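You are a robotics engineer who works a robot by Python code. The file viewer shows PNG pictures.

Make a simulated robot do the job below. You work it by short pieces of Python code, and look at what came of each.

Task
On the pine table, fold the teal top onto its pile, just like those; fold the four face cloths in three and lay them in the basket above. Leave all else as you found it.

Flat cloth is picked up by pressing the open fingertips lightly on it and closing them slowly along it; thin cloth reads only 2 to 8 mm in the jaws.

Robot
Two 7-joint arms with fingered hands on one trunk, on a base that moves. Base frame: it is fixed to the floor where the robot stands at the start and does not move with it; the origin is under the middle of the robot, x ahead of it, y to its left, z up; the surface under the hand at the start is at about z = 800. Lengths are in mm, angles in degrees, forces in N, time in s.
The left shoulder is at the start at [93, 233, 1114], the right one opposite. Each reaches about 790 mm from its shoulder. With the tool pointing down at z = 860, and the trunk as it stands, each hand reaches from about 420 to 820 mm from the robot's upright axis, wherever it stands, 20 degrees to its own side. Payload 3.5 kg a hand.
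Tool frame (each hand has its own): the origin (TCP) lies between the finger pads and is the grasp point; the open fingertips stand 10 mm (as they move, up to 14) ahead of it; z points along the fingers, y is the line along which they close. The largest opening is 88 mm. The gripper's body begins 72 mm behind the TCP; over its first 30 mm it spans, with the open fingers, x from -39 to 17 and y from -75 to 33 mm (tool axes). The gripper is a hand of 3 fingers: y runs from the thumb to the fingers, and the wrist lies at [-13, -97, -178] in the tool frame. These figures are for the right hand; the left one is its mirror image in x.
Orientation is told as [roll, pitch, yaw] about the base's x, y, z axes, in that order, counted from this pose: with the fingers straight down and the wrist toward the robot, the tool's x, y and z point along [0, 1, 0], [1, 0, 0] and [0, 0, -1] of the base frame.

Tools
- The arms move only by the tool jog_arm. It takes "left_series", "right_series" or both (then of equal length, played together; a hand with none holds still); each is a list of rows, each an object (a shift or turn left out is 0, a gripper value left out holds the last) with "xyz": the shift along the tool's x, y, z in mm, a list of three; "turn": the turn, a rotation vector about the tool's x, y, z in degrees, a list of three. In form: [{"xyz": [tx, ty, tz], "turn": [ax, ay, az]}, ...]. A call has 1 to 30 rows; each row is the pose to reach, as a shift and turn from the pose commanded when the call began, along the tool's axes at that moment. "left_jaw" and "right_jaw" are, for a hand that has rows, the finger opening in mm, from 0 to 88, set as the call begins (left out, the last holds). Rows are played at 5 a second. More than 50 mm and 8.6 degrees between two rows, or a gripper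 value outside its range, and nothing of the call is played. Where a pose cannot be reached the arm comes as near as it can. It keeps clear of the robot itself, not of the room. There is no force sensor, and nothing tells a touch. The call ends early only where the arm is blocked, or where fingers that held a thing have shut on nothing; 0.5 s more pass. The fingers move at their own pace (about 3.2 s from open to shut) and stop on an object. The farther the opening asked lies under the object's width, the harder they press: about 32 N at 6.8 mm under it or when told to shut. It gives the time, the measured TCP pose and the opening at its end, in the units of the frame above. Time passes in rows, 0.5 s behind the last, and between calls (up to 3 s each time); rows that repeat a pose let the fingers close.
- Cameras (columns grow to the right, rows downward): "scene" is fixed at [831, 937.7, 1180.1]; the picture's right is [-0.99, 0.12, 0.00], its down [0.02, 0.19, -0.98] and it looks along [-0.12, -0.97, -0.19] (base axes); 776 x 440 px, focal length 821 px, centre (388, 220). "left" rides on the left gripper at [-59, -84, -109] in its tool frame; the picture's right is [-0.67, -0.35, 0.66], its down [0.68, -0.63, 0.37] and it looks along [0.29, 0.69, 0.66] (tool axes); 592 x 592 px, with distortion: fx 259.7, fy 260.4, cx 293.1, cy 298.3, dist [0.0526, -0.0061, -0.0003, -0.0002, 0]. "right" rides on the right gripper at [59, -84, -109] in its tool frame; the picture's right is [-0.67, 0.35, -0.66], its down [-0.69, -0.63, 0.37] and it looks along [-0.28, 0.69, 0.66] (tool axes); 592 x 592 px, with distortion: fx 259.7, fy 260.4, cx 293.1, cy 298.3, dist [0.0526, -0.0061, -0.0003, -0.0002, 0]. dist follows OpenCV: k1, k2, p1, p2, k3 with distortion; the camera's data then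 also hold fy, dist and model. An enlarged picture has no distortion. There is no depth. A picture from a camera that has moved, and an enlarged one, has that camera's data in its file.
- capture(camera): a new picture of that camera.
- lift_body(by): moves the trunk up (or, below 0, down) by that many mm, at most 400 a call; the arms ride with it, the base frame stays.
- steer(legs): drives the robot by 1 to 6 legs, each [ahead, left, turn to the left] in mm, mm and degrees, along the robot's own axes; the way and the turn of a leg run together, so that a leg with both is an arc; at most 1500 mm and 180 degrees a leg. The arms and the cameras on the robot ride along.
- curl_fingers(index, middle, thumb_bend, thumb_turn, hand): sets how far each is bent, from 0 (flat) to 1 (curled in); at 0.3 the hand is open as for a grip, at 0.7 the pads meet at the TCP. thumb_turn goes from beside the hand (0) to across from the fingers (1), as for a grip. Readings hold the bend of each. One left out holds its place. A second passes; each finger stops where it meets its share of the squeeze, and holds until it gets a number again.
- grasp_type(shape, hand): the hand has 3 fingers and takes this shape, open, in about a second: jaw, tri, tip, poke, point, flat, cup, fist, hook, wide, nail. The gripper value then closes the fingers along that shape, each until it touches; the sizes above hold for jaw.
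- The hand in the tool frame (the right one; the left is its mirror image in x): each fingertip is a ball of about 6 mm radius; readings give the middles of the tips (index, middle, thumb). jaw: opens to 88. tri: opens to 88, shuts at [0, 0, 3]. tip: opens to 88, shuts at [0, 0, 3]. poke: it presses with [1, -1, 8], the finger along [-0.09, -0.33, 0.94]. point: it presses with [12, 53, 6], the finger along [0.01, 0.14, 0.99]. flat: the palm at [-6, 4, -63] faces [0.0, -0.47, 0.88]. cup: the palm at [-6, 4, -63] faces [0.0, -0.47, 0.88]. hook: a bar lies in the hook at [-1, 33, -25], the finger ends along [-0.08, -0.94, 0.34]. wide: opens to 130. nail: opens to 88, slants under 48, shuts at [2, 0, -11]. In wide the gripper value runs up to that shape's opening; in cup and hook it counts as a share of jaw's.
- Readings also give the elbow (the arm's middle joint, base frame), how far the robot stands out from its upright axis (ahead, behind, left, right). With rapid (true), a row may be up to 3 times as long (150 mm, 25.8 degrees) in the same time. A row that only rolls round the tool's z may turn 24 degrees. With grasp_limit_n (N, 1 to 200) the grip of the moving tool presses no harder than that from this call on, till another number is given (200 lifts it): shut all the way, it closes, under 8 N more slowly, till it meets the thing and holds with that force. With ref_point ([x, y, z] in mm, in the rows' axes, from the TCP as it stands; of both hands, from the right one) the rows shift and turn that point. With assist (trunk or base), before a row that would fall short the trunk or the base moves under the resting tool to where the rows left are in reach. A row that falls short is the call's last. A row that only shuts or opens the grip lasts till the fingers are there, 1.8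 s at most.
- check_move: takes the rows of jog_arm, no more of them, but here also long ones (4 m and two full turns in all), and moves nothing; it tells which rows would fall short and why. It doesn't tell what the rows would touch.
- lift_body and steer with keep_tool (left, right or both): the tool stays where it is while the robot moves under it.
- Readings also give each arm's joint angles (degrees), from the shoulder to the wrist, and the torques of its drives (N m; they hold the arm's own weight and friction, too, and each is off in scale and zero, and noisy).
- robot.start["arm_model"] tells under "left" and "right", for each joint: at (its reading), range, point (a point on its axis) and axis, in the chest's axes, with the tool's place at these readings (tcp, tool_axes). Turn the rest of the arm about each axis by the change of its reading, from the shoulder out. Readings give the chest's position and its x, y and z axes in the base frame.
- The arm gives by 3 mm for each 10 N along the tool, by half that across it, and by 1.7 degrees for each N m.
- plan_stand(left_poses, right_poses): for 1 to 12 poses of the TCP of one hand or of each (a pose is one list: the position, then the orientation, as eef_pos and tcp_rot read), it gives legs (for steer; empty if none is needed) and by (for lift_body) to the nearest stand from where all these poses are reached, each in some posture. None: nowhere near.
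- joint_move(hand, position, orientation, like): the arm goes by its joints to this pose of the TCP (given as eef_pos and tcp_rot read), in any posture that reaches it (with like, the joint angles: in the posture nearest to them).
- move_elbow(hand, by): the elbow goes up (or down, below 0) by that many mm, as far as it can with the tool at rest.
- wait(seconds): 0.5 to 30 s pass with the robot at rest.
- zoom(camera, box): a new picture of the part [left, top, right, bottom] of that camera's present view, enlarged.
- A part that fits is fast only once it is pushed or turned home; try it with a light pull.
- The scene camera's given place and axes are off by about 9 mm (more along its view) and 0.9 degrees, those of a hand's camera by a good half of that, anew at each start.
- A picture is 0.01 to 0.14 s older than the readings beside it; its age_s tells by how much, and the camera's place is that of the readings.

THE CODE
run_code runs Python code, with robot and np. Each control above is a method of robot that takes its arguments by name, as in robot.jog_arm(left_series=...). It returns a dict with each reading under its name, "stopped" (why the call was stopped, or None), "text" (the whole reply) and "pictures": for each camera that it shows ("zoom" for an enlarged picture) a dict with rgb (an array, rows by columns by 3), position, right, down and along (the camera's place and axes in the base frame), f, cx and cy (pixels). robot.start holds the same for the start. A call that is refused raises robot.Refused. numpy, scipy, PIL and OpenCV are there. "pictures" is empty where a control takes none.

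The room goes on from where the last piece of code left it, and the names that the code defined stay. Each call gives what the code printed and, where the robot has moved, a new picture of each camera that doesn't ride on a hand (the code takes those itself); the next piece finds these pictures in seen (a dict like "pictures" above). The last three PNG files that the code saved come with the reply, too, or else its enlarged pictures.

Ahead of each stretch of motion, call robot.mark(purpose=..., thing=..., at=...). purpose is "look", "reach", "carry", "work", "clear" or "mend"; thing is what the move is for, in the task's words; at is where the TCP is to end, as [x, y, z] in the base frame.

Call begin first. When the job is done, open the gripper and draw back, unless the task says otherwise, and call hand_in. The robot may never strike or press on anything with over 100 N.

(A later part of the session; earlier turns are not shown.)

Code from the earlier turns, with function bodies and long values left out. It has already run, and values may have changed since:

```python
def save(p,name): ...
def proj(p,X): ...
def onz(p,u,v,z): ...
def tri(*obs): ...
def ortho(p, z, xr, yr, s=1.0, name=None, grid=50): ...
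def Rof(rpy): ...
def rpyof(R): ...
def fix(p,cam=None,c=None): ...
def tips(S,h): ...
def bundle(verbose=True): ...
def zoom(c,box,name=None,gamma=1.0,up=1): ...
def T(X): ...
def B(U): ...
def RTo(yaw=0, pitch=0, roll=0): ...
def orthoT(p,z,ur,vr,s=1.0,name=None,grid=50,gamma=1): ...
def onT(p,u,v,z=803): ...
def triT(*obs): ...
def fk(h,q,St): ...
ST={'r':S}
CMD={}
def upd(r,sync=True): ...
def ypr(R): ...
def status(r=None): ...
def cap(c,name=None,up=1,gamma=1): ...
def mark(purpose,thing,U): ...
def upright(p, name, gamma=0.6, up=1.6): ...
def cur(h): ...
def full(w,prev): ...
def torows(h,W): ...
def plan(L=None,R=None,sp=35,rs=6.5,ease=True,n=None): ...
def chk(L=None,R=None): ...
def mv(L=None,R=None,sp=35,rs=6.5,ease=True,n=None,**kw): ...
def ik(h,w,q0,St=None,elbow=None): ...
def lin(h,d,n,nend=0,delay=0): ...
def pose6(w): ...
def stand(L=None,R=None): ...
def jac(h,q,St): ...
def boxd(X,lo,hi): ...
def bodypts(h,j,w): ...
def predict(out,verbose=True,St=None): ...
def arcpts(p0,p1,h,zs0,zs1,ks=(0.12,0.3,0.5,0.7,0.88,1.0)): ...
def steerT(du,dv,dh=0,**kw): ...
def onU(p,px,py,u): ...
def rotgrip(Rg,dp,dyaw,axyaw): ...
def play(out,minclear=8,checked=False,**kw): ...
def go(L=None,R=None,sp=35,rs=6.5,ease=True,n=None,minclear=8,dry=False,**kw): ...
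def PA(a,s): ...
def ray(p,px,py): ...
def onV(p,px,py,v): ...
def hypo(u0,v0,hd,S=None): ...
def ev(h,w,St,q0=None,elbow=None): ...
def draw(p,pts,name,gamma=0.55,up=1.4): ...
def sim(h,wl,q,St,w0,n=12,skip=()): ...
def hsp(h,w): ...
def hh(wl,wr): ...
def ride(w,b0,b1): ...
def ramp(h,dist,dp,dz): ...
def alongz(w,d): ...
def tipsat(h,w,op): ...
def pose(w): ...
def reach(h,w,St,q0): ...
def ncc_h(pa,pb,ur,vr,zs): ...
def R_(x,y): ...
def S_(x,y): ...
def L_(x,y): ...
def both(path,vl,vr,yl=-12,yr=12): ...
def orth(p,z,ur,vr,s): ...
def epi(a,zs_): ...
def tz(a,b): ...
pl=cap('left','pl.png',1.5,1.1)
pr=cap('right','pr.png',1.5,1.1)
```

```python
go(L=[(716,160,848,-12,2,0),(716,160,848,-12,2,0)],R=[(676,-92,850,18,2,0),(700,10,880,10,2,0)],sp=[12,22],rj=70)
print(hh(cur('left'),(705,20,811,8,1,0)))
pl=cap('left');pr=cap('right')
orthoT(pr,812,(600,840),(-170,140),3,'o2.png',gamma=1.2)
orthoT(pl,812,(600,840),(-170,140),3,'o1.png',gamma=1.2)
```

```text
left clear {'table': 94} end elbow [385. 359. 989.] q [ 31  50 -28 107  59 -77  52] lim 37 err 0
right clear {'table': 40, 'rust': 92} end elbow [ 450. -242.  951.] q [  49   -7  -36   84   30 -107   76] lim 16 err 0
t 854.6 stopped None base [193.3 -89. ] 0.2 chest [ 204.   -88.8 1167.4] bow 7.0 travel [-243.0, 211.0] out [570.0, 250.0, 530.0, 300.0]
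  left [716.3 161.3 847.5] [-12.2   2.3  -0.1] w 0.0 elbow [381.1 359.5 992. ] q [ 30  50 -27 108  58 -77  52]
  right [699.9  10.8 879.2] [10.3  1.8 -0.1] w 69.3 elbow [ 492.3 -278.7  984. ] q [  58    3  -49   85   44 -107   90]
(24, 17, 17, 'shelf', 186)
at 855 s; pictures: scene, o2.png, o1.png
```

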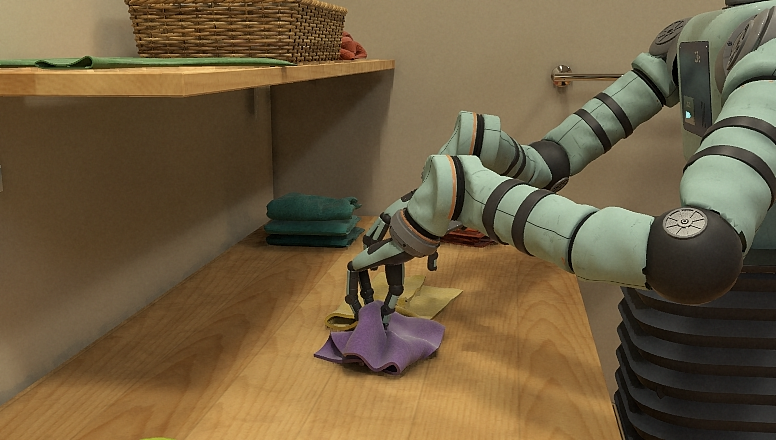

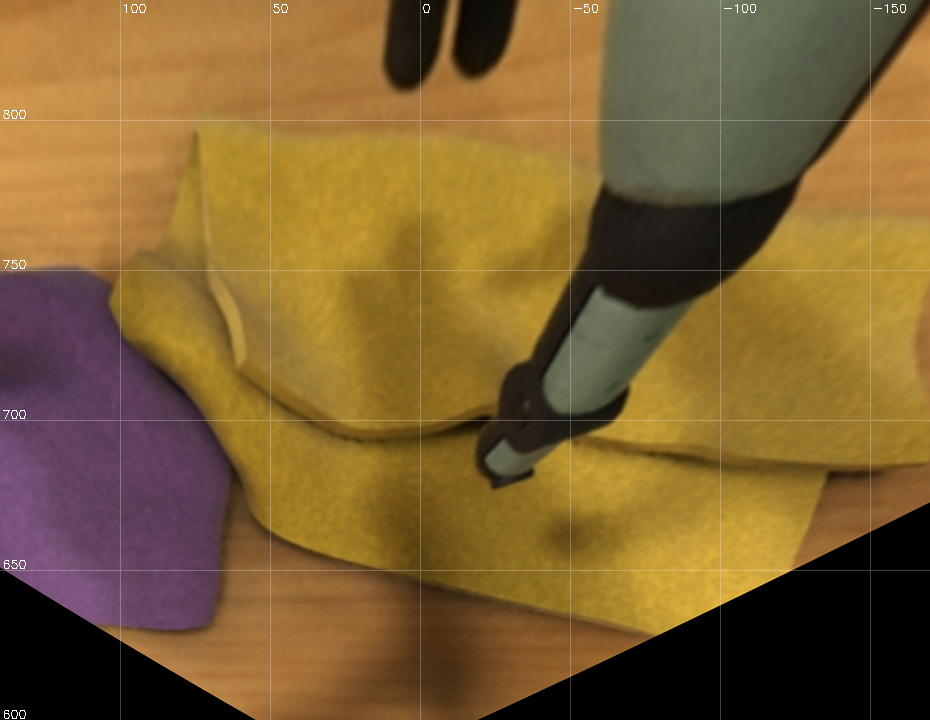

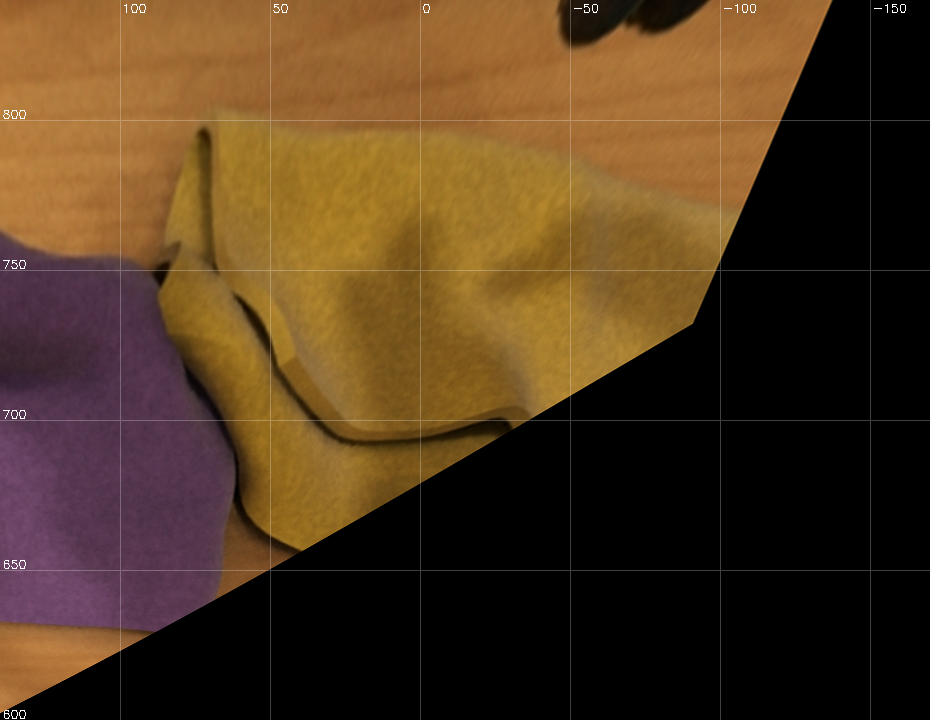

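```python
print(ST['r']['left_joint torques'],ST['r']['right_joint torques'])
z1=zoom('right',[100,200,260,360],'z1.png',1.3,1.6)
z2=zoom('left',[360,190,540,320],'z2.png',1.3,1.6)
z3=zoom('scene',[305,285,455,385],'z3.png',0.8,1.7)
```

```text
[10.59, 5.08, 5.17, 4.11, 0.04, 0.34, 0.05] [11.72, -1.71, 3.87, 4.37, -0.25, 0.03, 0.22]
at 855 s; pictures: z1.png, z2.png, z3.png
```

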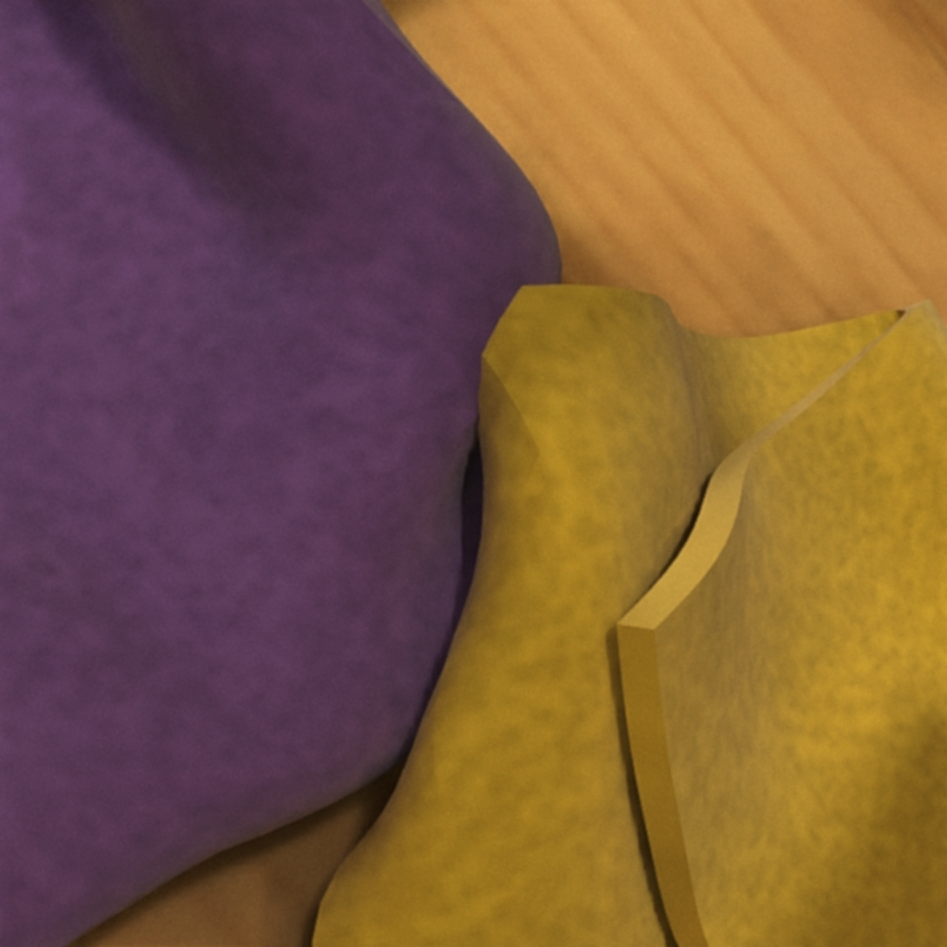

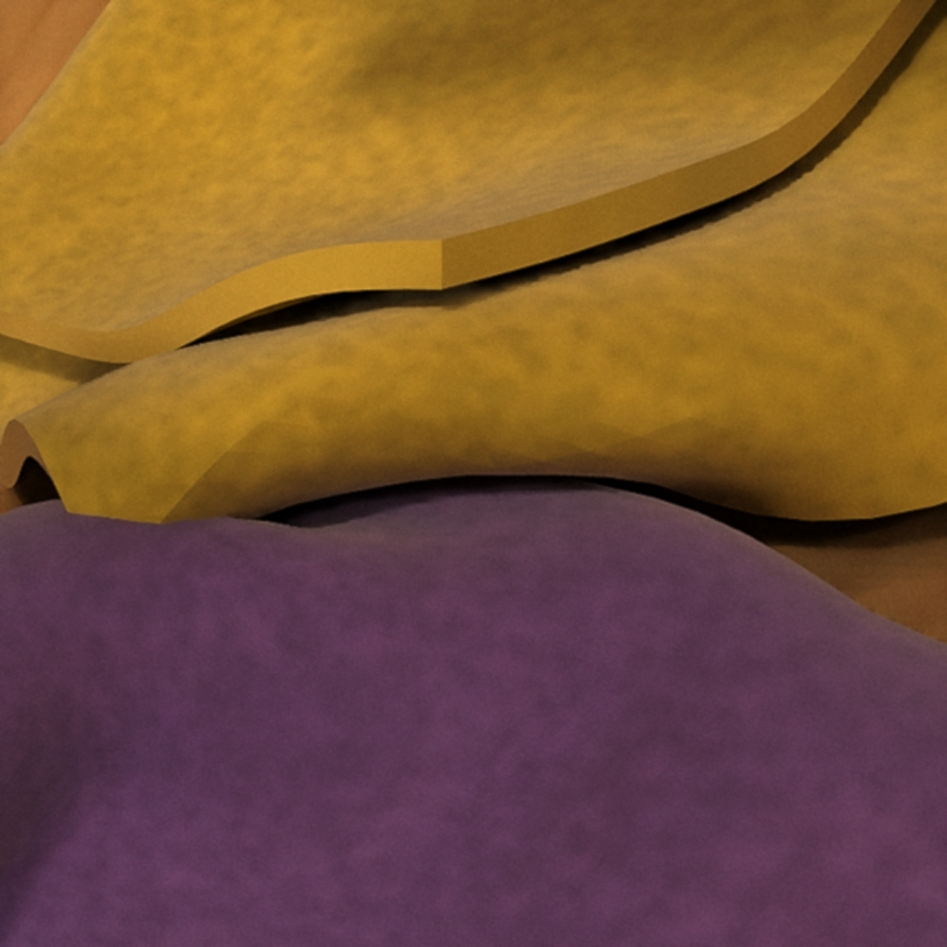

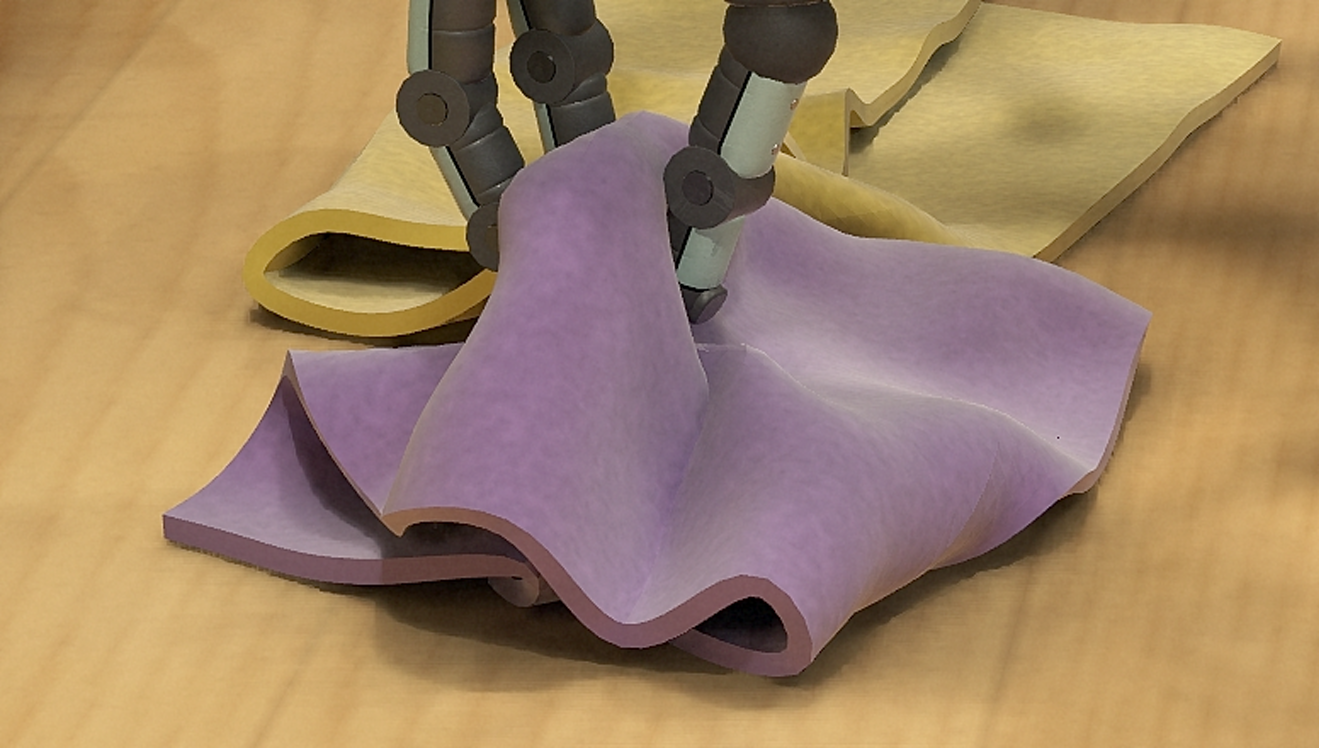

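```python
GR=(670,-2,804.5,28,2,0)
print(hh(cur('left'),GR))
go(R=[(680,2,850,24,2,0),(670,-2,828,28,2,0)],n=8,rj=12,quiet=True)
go(R=[(670,-2,813,28,2,0),GR],sp=[6,3],quiet=True)
status();print([T(t).round(1) for t in tips(ST['r'],'right')],ST['r']['right_joint torques'])
play({'left':lin('left',[6,30,2,0,0],8,1)})
print(ST['r']['left_joint torques'],ST['r']['right_joint torques'])
pl=cap('left','pl.png',1.5,1.1);pr=cap('right','pr.png',1.5,1.1)
```

```text
(92, 17, 17, 'shelf', 186)
right clear {'table': 74, 'rust': 97} end elbow [ 483. -328.  968.] q [ 53  13 -57  91  43 -87  72] lim 27 err 0
right clear {'table': 50, 'rust': 95} end elbow [ 476. -327.  960.] q [ 51  12 -58  88  40 -83  71] lim 34 err 0
t 858.2 stopped None base [193.3 -89. ] 0.2 chest [ 201.3  -89.7 1166.8] bow 6.9 travel [-243.0, 211.0] out [560.0, 250.0, 530.0, 310.0]
  left [715.2 160.8 847.8] [-12.2   2.3  -0.1] w 0.0 elbow [382.3 358.8 991. ] q [ 30  50 -28 107  59 -77  52]
  right [669.3  -0.6 811.7] [28.2  2.1  0.1] w 14.2 elbow [ 480.  -328.7  963. ] q [ 52  12 -58  89  41 -84  72]
[array([677.3,   9.9, 808.9]), array([683.8,  -2.5, 808.7]), array([658. ,  -7.7, 809.3])] [4.43, 0.76, -0.34, -0.8, 0.75, -0.36, 0.18]
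t 860.2 stopped None base [193.3 -89. ] 0.2 chest [ 202.2  -89.6 1166.7] bow 6.9 travel [-243.0, 211.0] out [570.0, 250.0, 540.0, 310.0]
  left [721.5 188.9 849.6] [-12.2   2.4  -0.3] w 0.0 elbow [ 376.   370.5 1001. ] q [ 29  53 -26 105  62 -73  47]
  right [669.8   0.9 811.2] [28.3  2.4  0.3] w 8.7 elbow [ 479.7 -327.8  963. ] q [ 52  12 -58  89  41 -84  72]
[10.0, 8.18, 7.38, 1.44, -0.91, -0.65, -0.17] [4.05, 1.93, -0.2, -1.09, 0.82, -1.27, 0.01]
at 860 s; pictures: scene, pl.png, pr.png
```

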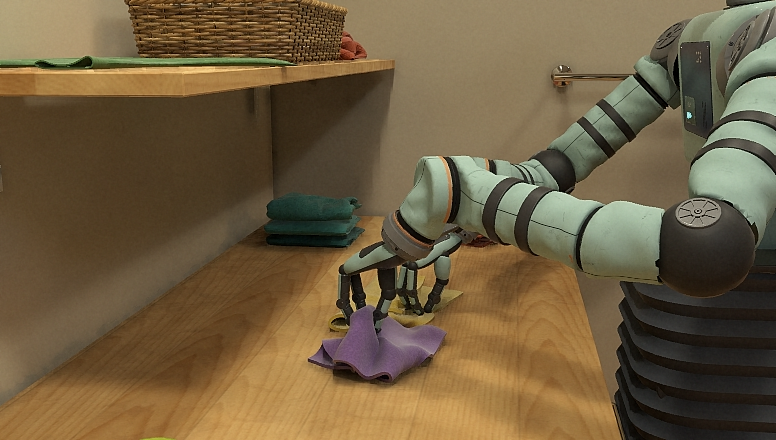

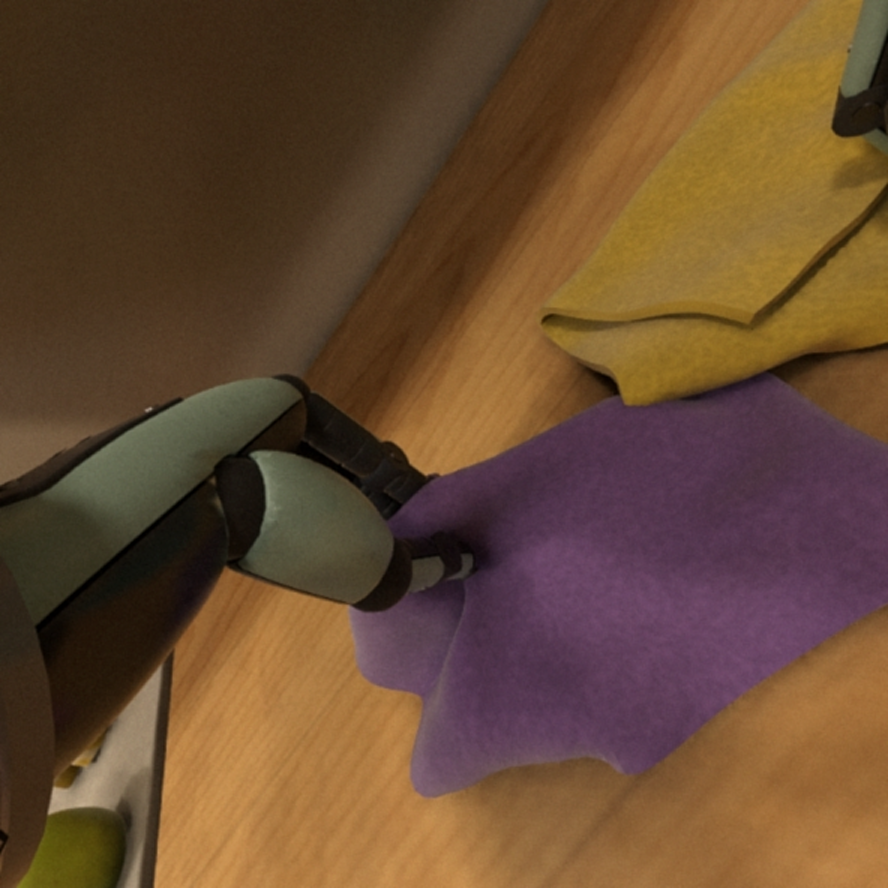

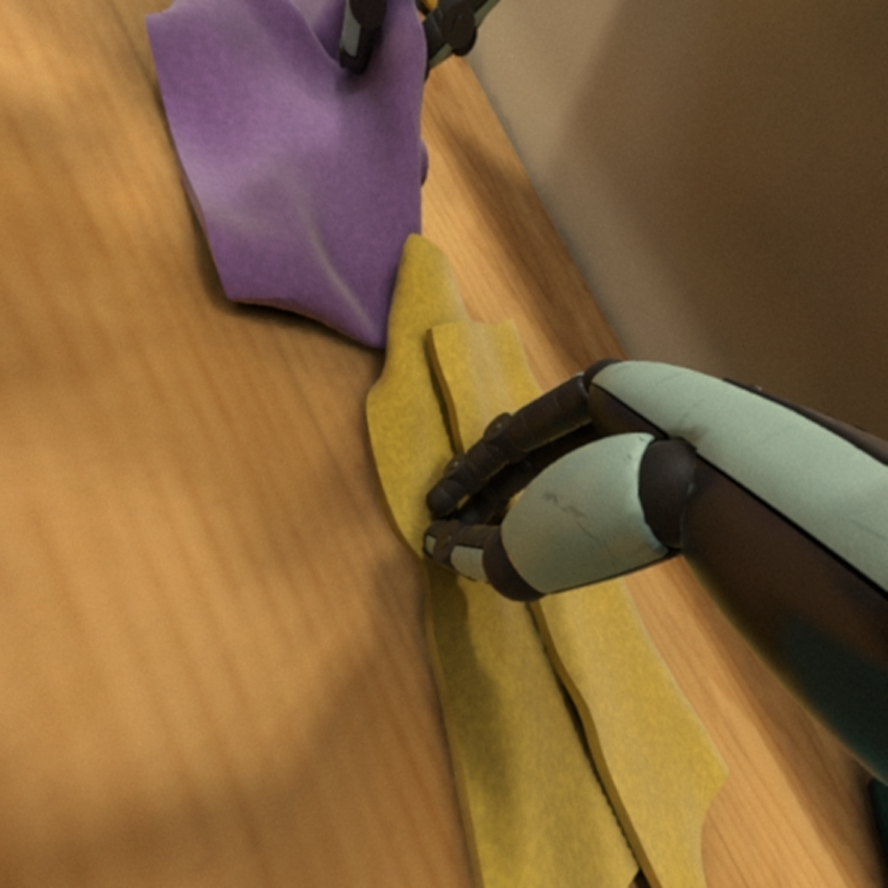

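```python
print('snag',triT((pl,625/1.5,404/1.5),(pr,411/1.5,234/1.5)))
orthoT(pr,806,(580,840),(-200,200),3,'o2.png',gamma=1.2)
z2=zoom('scene',[300,260,480,390],'z2.png',0.9,1.6)
print(onT(z2,0,0,805))
```

```text
snag (array([701.7, 112.9, 834.7]), [0.1, 0.1])
[ 966.4 -260.   805. ]
at 860 s; pictures: o2.png, z2.png
```

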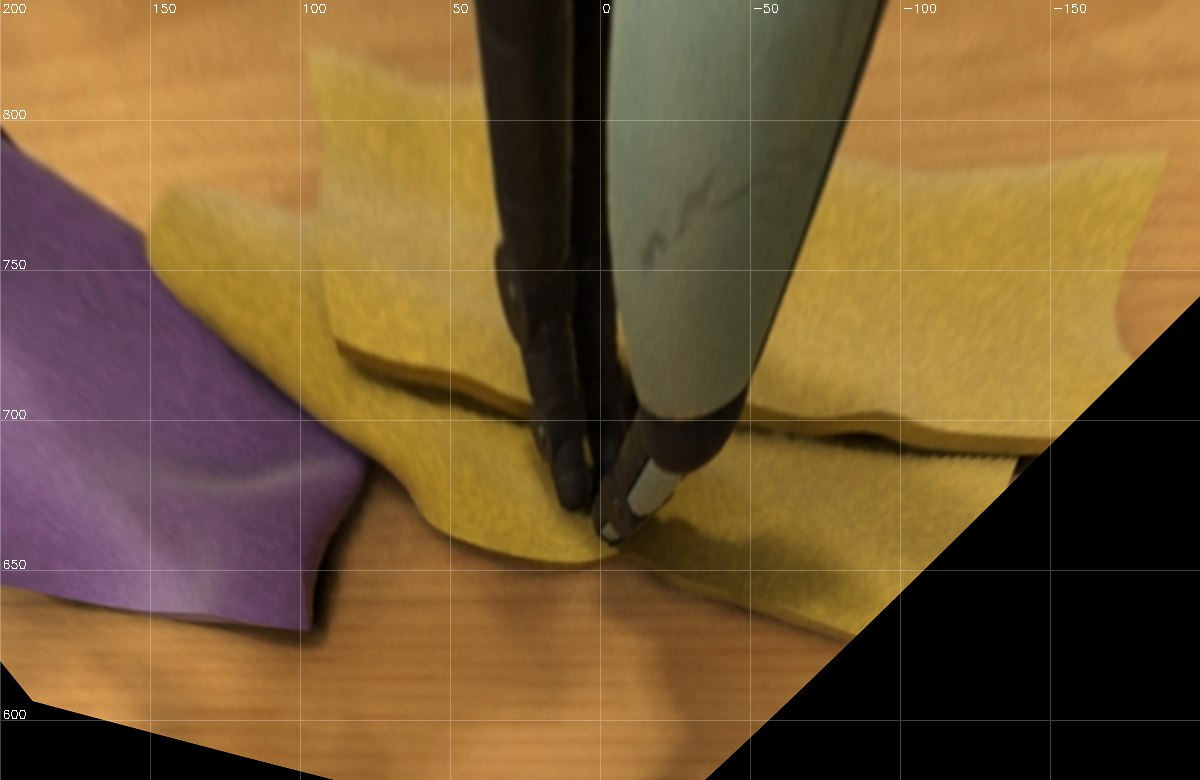

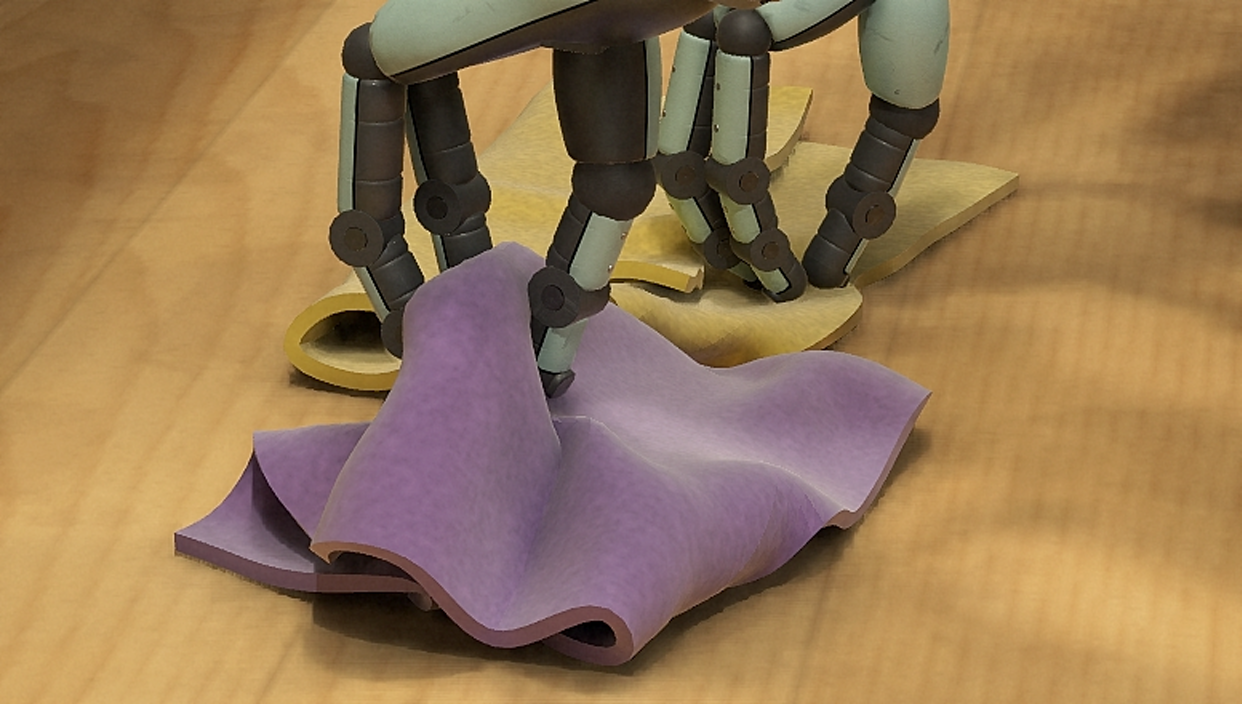

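```python
play({'left':lin('left',[6,22,2,0,0],8,1)})
print(cur('left'),ST['r']['left_joint torques'],ST['r']['right_joint torques'])
pl=cap('left','pl.png',1.5,1.1);pr=cap('right','pr.png',1.5,1.1)
```

```text
t 862.2 stopped None base [193.3 -89. ] 0.2 chest [ 202.1  -89.7 1166.7] bow 6.9 travel [-243.0, 211.0] out [570.0, 250.0, 540.0, 310.0]
  left [726.4 208.  850.5] [-12.3   2.4  -0.6] w 0.0 elbow [ 373.2  377.  1008. ] q [ 29  55 -24 102  64 -70  43]
  right [669.6   3.1 812.2] [28.4  2.8  0.4] w 10.1 elbow [ 479.4 -326.7  963. ] q [ 52  12 -58  89  41 -83  72]
[728. 212. 852. -12.   2.   0.] [11.19, 11.92, 10.3, -2.59, -2.37, -1.92, -0.61] [2.4, 6.68, -0.5, -3.46, 0.62, -2.85, -0.24]
at 862 s; pictures: scene, pl.png, pr.png
```

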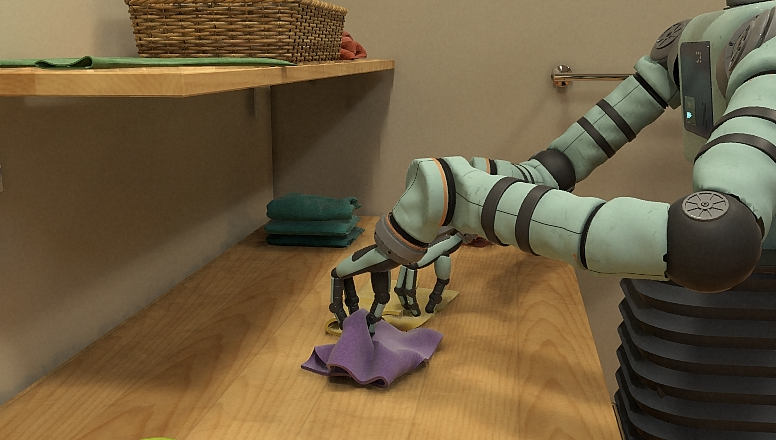

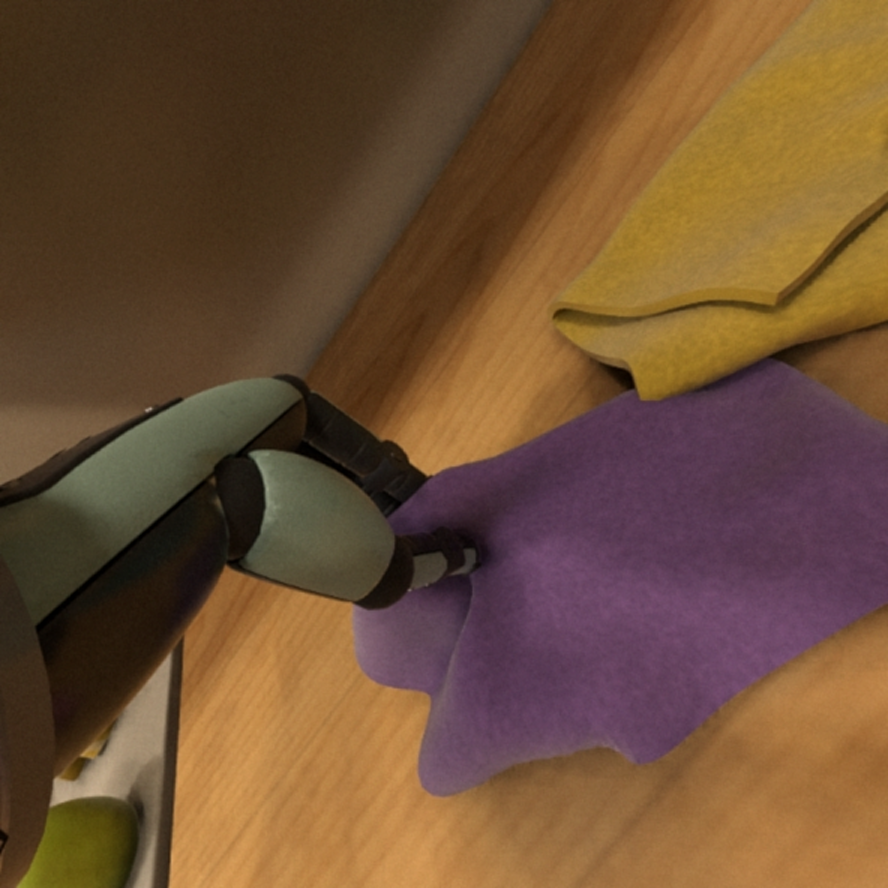

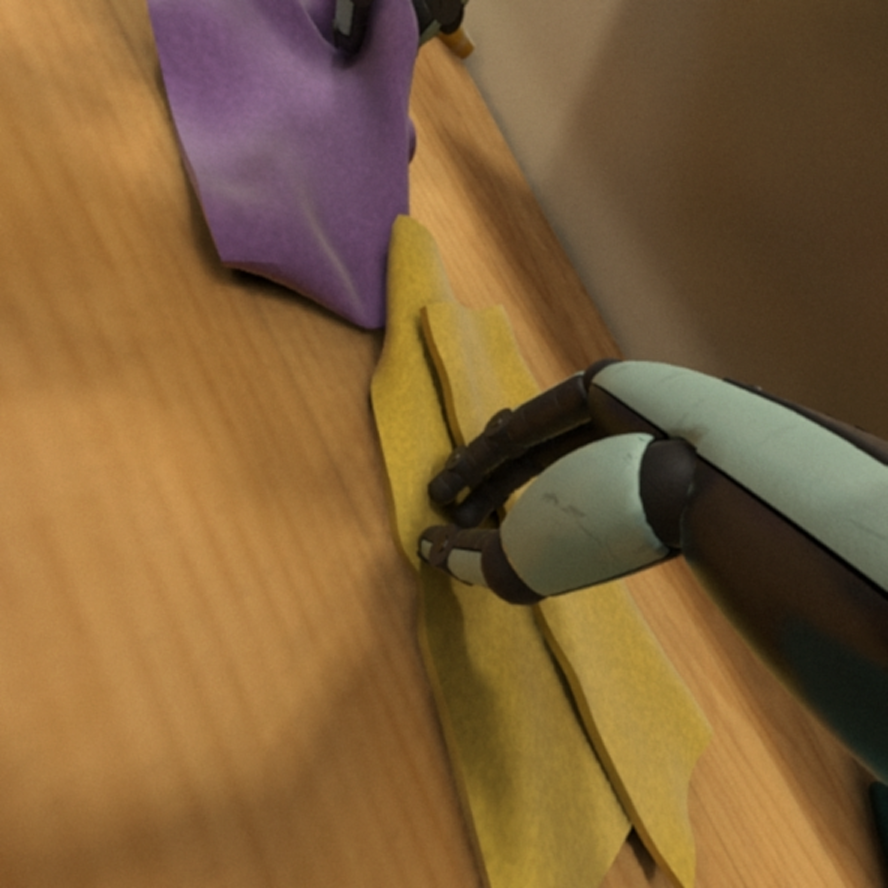

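```python
print('snag',triT((pl,640/1.5,400/1.5),(pr,399/1.5,215/1.5)),[T(t).round(1) for t in tips(ST['r'],'left')])
z1=zoom('left',[250,200,560,460],'z1.png',1.4,1.7)
z2=zoom('right',[170,0,330,260],'z2.png',1.4,1.7)
z3=zoom('scene',[295,295,455,395],'z3.png',0.7,1.7)
```

```text
snag (array([704.4, 127.8, 833.6]), [0.1, 0.1]) [array([729.1, 201.2, 847. ]), array([730.3, 216.4, 846.7]), array([714.4, 208.3, 847.6])]
at 862 s; pictures: z1.png, z2.png, z3.png
```

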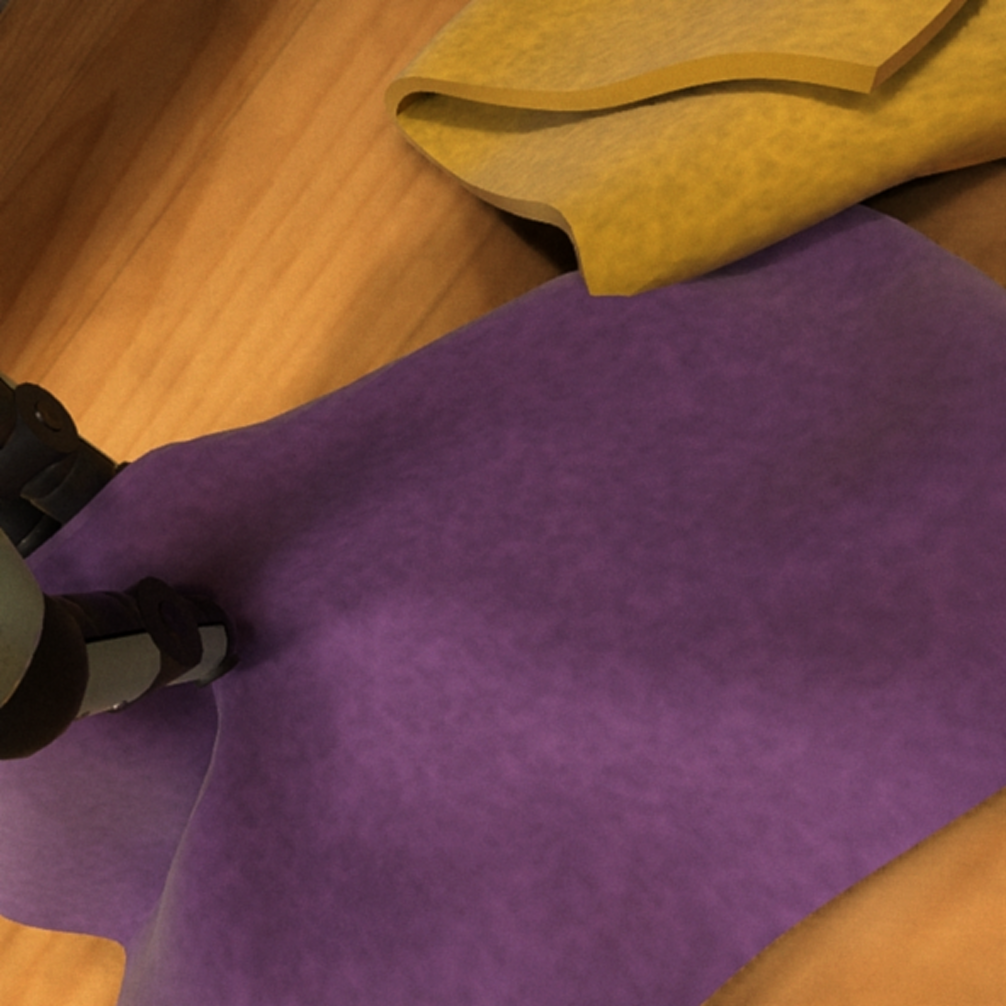

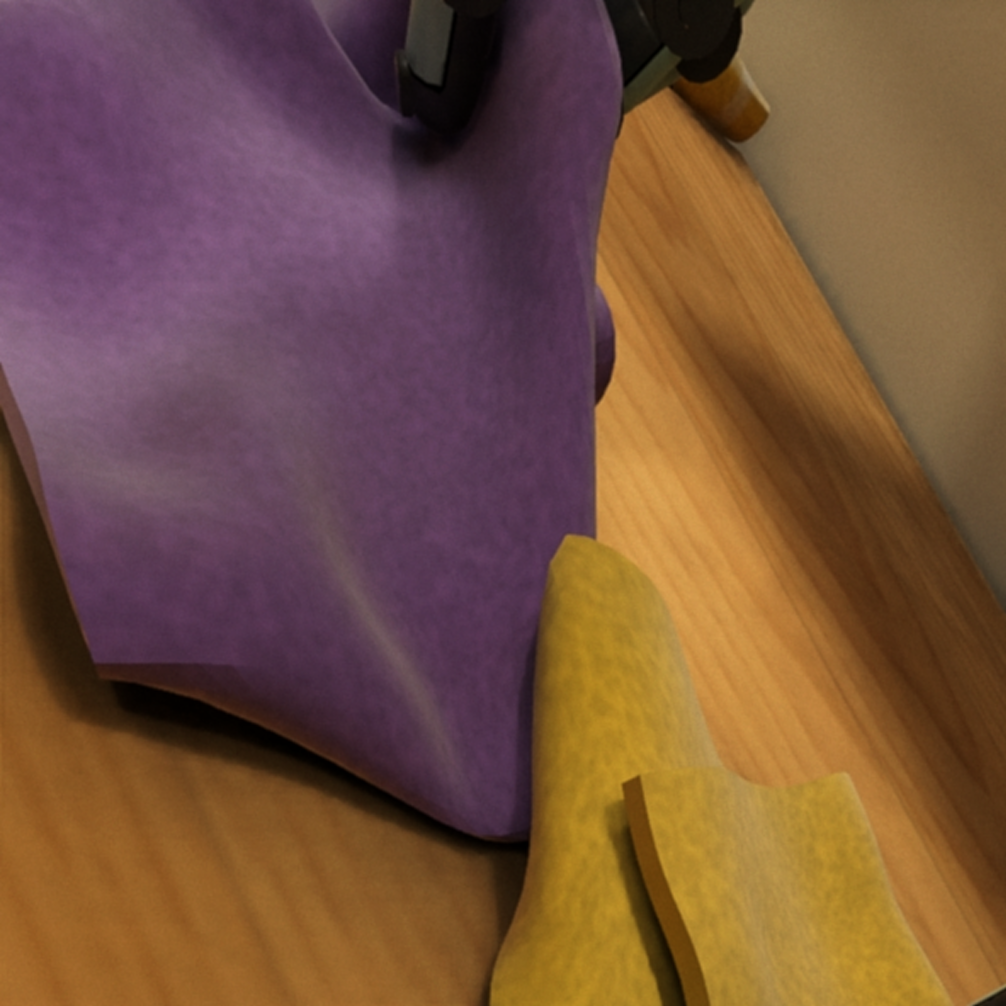

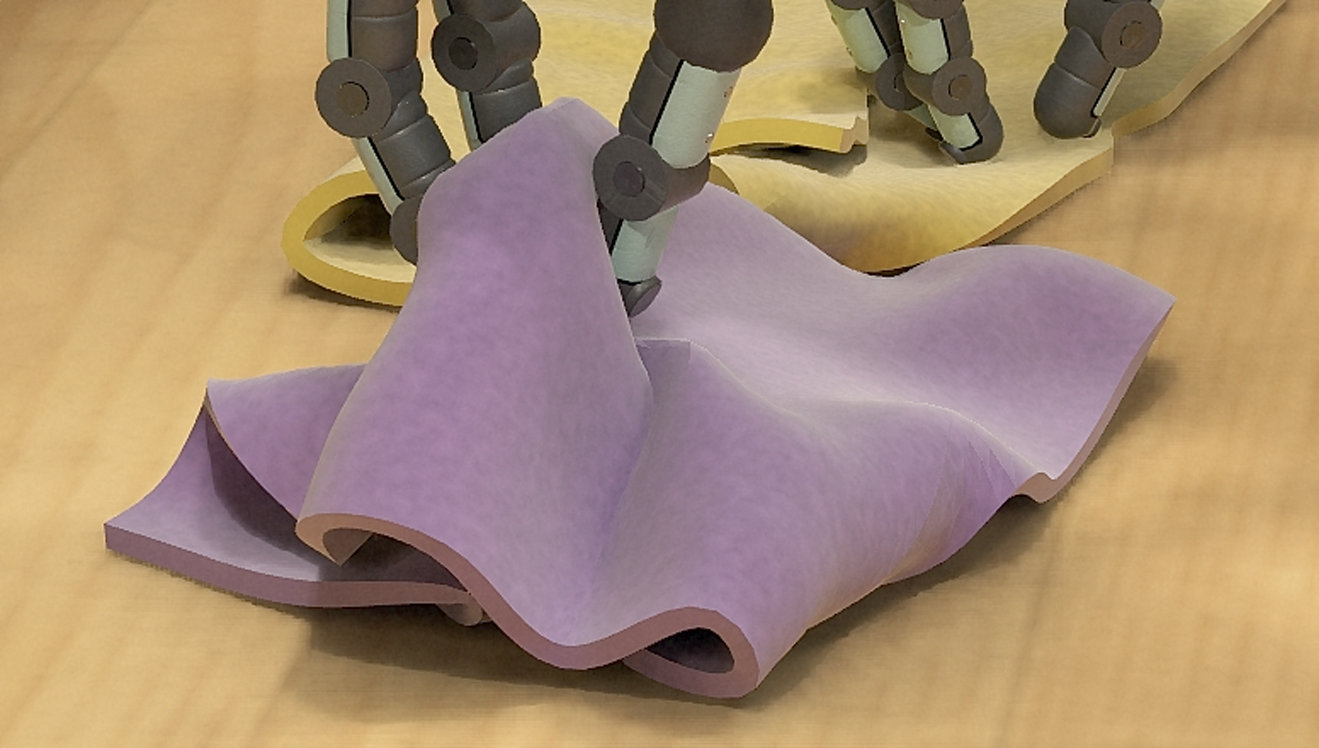

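```python
play({'right':lin('right',[0,0,-6,0,0],4,1)},minclear=0)
print(ST['r']['right_joint torques'],[T(t).round(1) for t in tips(ST['r'],'right')])
play({'left':lin('left',[5,18,1,0,0],7,1)},lj=0,lim=40)
print(cur('left'),ST['r']['left_joint torques'],ST['r']['right_joint torques'])
pl=cap('left','pl.png',1.5,1.1);pr=cap('right','pr.png',1.5,1.1)
```

```text
off right 14.2
right joints allow a turn about the tool's z of: [50.0, -110.0]
t 863.3 stopped None base [193.3 -89. ] 0.2 chest [ 200.5  -90.3 1166.9] bow 6.8 travel [-243.0, 211.0] out [570.0, 250.0, 540.0, 310.0]
  left [725.8 207.7 851. ] [-12.3   2.4  -0.5] w 0.0 elbow [ 373.2  377.  1008. ] q [ 29  55 -25 102  64 -70  43]
  right [669.7   3.2 811.7] [28.4  3.1  0.4] w 10.4 elbow [ 479.4 -326.7  963. ] q [ 52  12 -58  89  40 -83  71]
Traceback (most recent call last):
  File "code352", line 1, in <module>
    play({'right':lin('right',[0,0,-6,0,0],4,1)},minclear=0)
    ~~~~^^^^^^^^^^^^^^^^^^^^^^^^^^^^^^^^^^^^^^^^^^^^^^^^^^^^
  File "code78", line 8, in play
    return _play(out,**kw)
  File "code13", line 71, in play
    status();raise RuntimeError('move ended short')
             ^^^^^^^^^^^^^^^^^^^^^^^^^^^^^^^^^^^^^^
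RuntimeError: move ended short
at 863 s; pictures: scene
```

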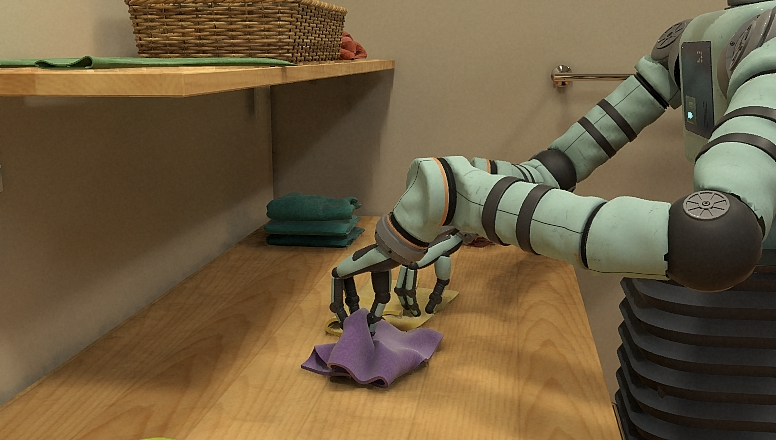

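```python
print(cur('right'),ST['r']['right_joint torques'],ST['r']['left_joint torques'],[T(t).round(1) for t in tips(ST['r'],'right')])
```

```text
[669.7   3.2 811.7  28.4   3.1   0.4] [-2.19, 7.2, -3.52, -6.61, 1.51, -3.09, -0.34] [11.28, 11.62, 9.98, -2.41, -2.23, -1.88, -0.53] [array([678.9,  15. , 808.2]), array([683.7,   0.7, 808.8]), array([661.9,  -0.7, 809.3])]
at 863 s; pictures: none, as the robot has not moved
```

```python
CMD['right']=(B(np.array([670,-2,798.5])),RTo(28,2,0))
def rawplay(out,**kw):
    a=dict(kw)
    for h,W in out.items(): a[h+'_series']=torows(h,W)
    r=robot.jog_arm(**a);ST['r']=r
    for h,W in out.items():
        if r['stopped'] is None: CMD[h]=(B(W[-1,:3]),RTo(*W[-1,3:]))
        else: CMD[h]=(np.array(r[h+'_eef_pos'],float),Rof(r[h+'_tcp_rot']))
    if r['stopped'] is not None: print('STOPPED',r['stopped'],r['text'][:600])
    status();print(r['left_joint torques'],r['right_joint torques']);return r
rawplay({'left':lin('left',[5,18,1,0,0],7,1)},left_jaw=0,grasp_limit_n=40)
print(cur('left'))
pl=cap('left','pl.png',1.5,1.1);pr=cap('right','pr.png',1.5,1.1)
```

```text
t 865.0 stopped None base [193.3 -89. ] 0.2 chest [ 200.8  -90.3 1166.8] bow 6.8 travel [-243.0, 211.0] out [570.0, 250.0, 550.0, 310.0]
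  left [730.4 222.8 851.3] [-12.3   2.3  -0.6] w 0.0 elbow [ 372.2  380.9 1013. ] q [ 29  56 -24 100  66 -68  40]
  right [669.7   5.4 812. ] [28.6  3.4  0.7] w 11.0 elbow [ 479.2 -325.8  963. ] q [ 52  12 -58  89  40 -82  71]
[11.16, 15.96, 12.89, -5.93, -3.55, -2.66, -0.71] [-3.43, 11.07, -3.37, -7.63, 1.12, -4.26, -0.44]
[733. 230. 853. -12.   2.   0.]
at 865 s; pictures: scene, pl.png, pr.png
```

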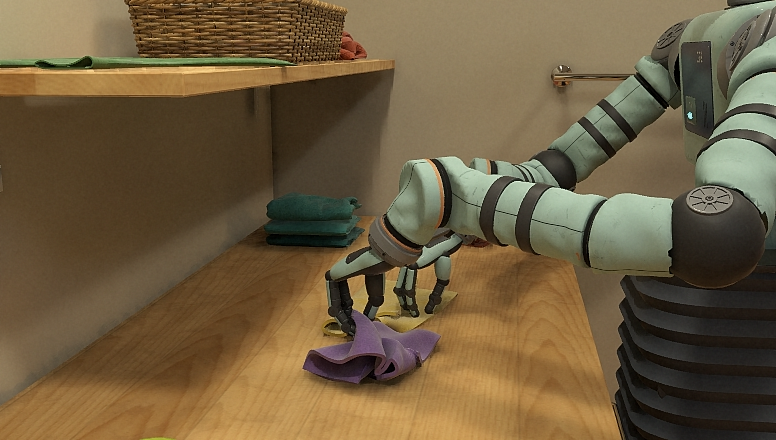

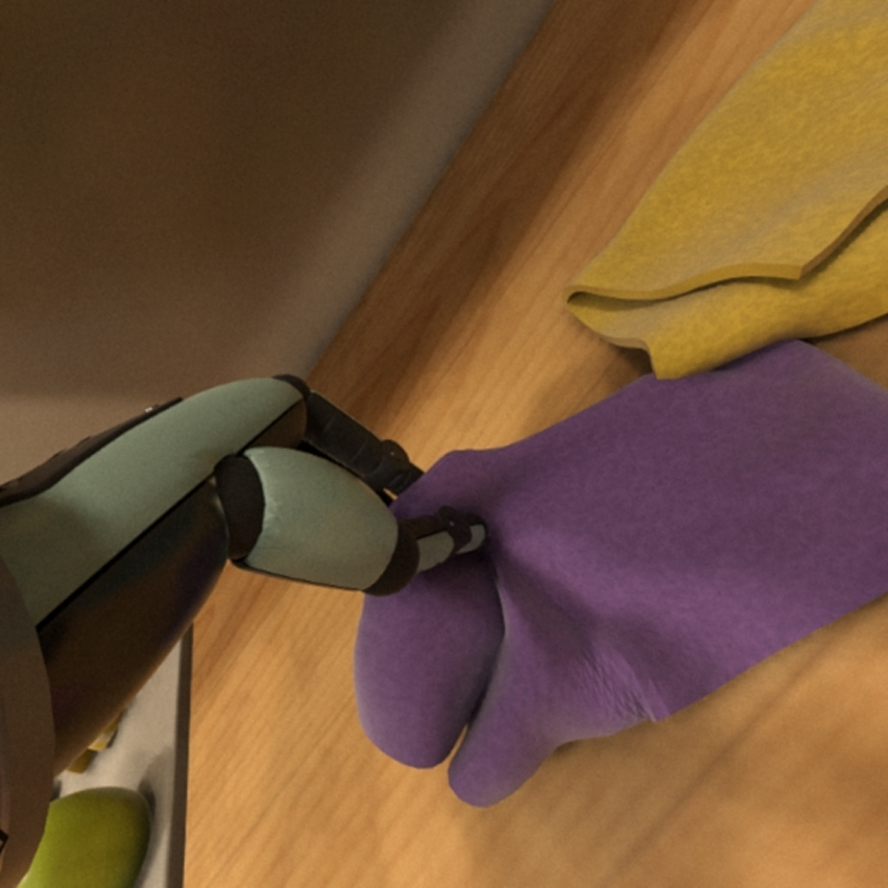

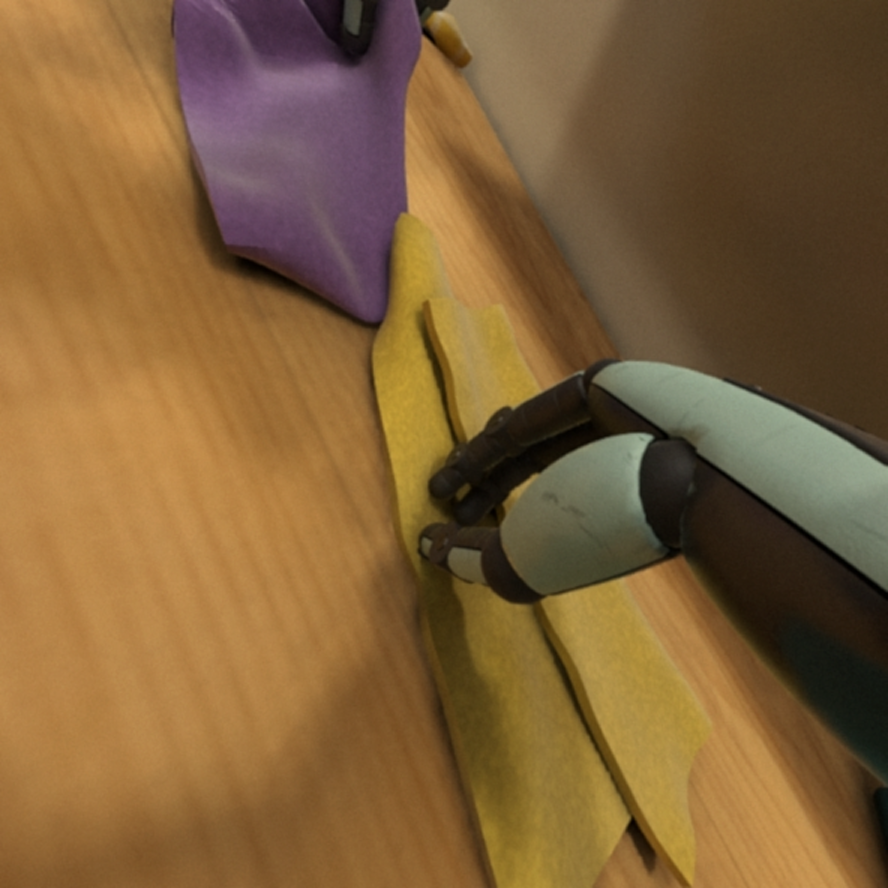

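```python
z1=zoom('left',[360,150,560,280],'z1.png',1.4,2.0)
z2=zoom('right',[220,110,380,270],'z2.png',1.4,1.8)
z3=zoom('scene',[295,295,455,395],'z3.png',0.7,1.7)
```

```text
at 865 s; pictures: z1.png, z2.png, z3.png
```

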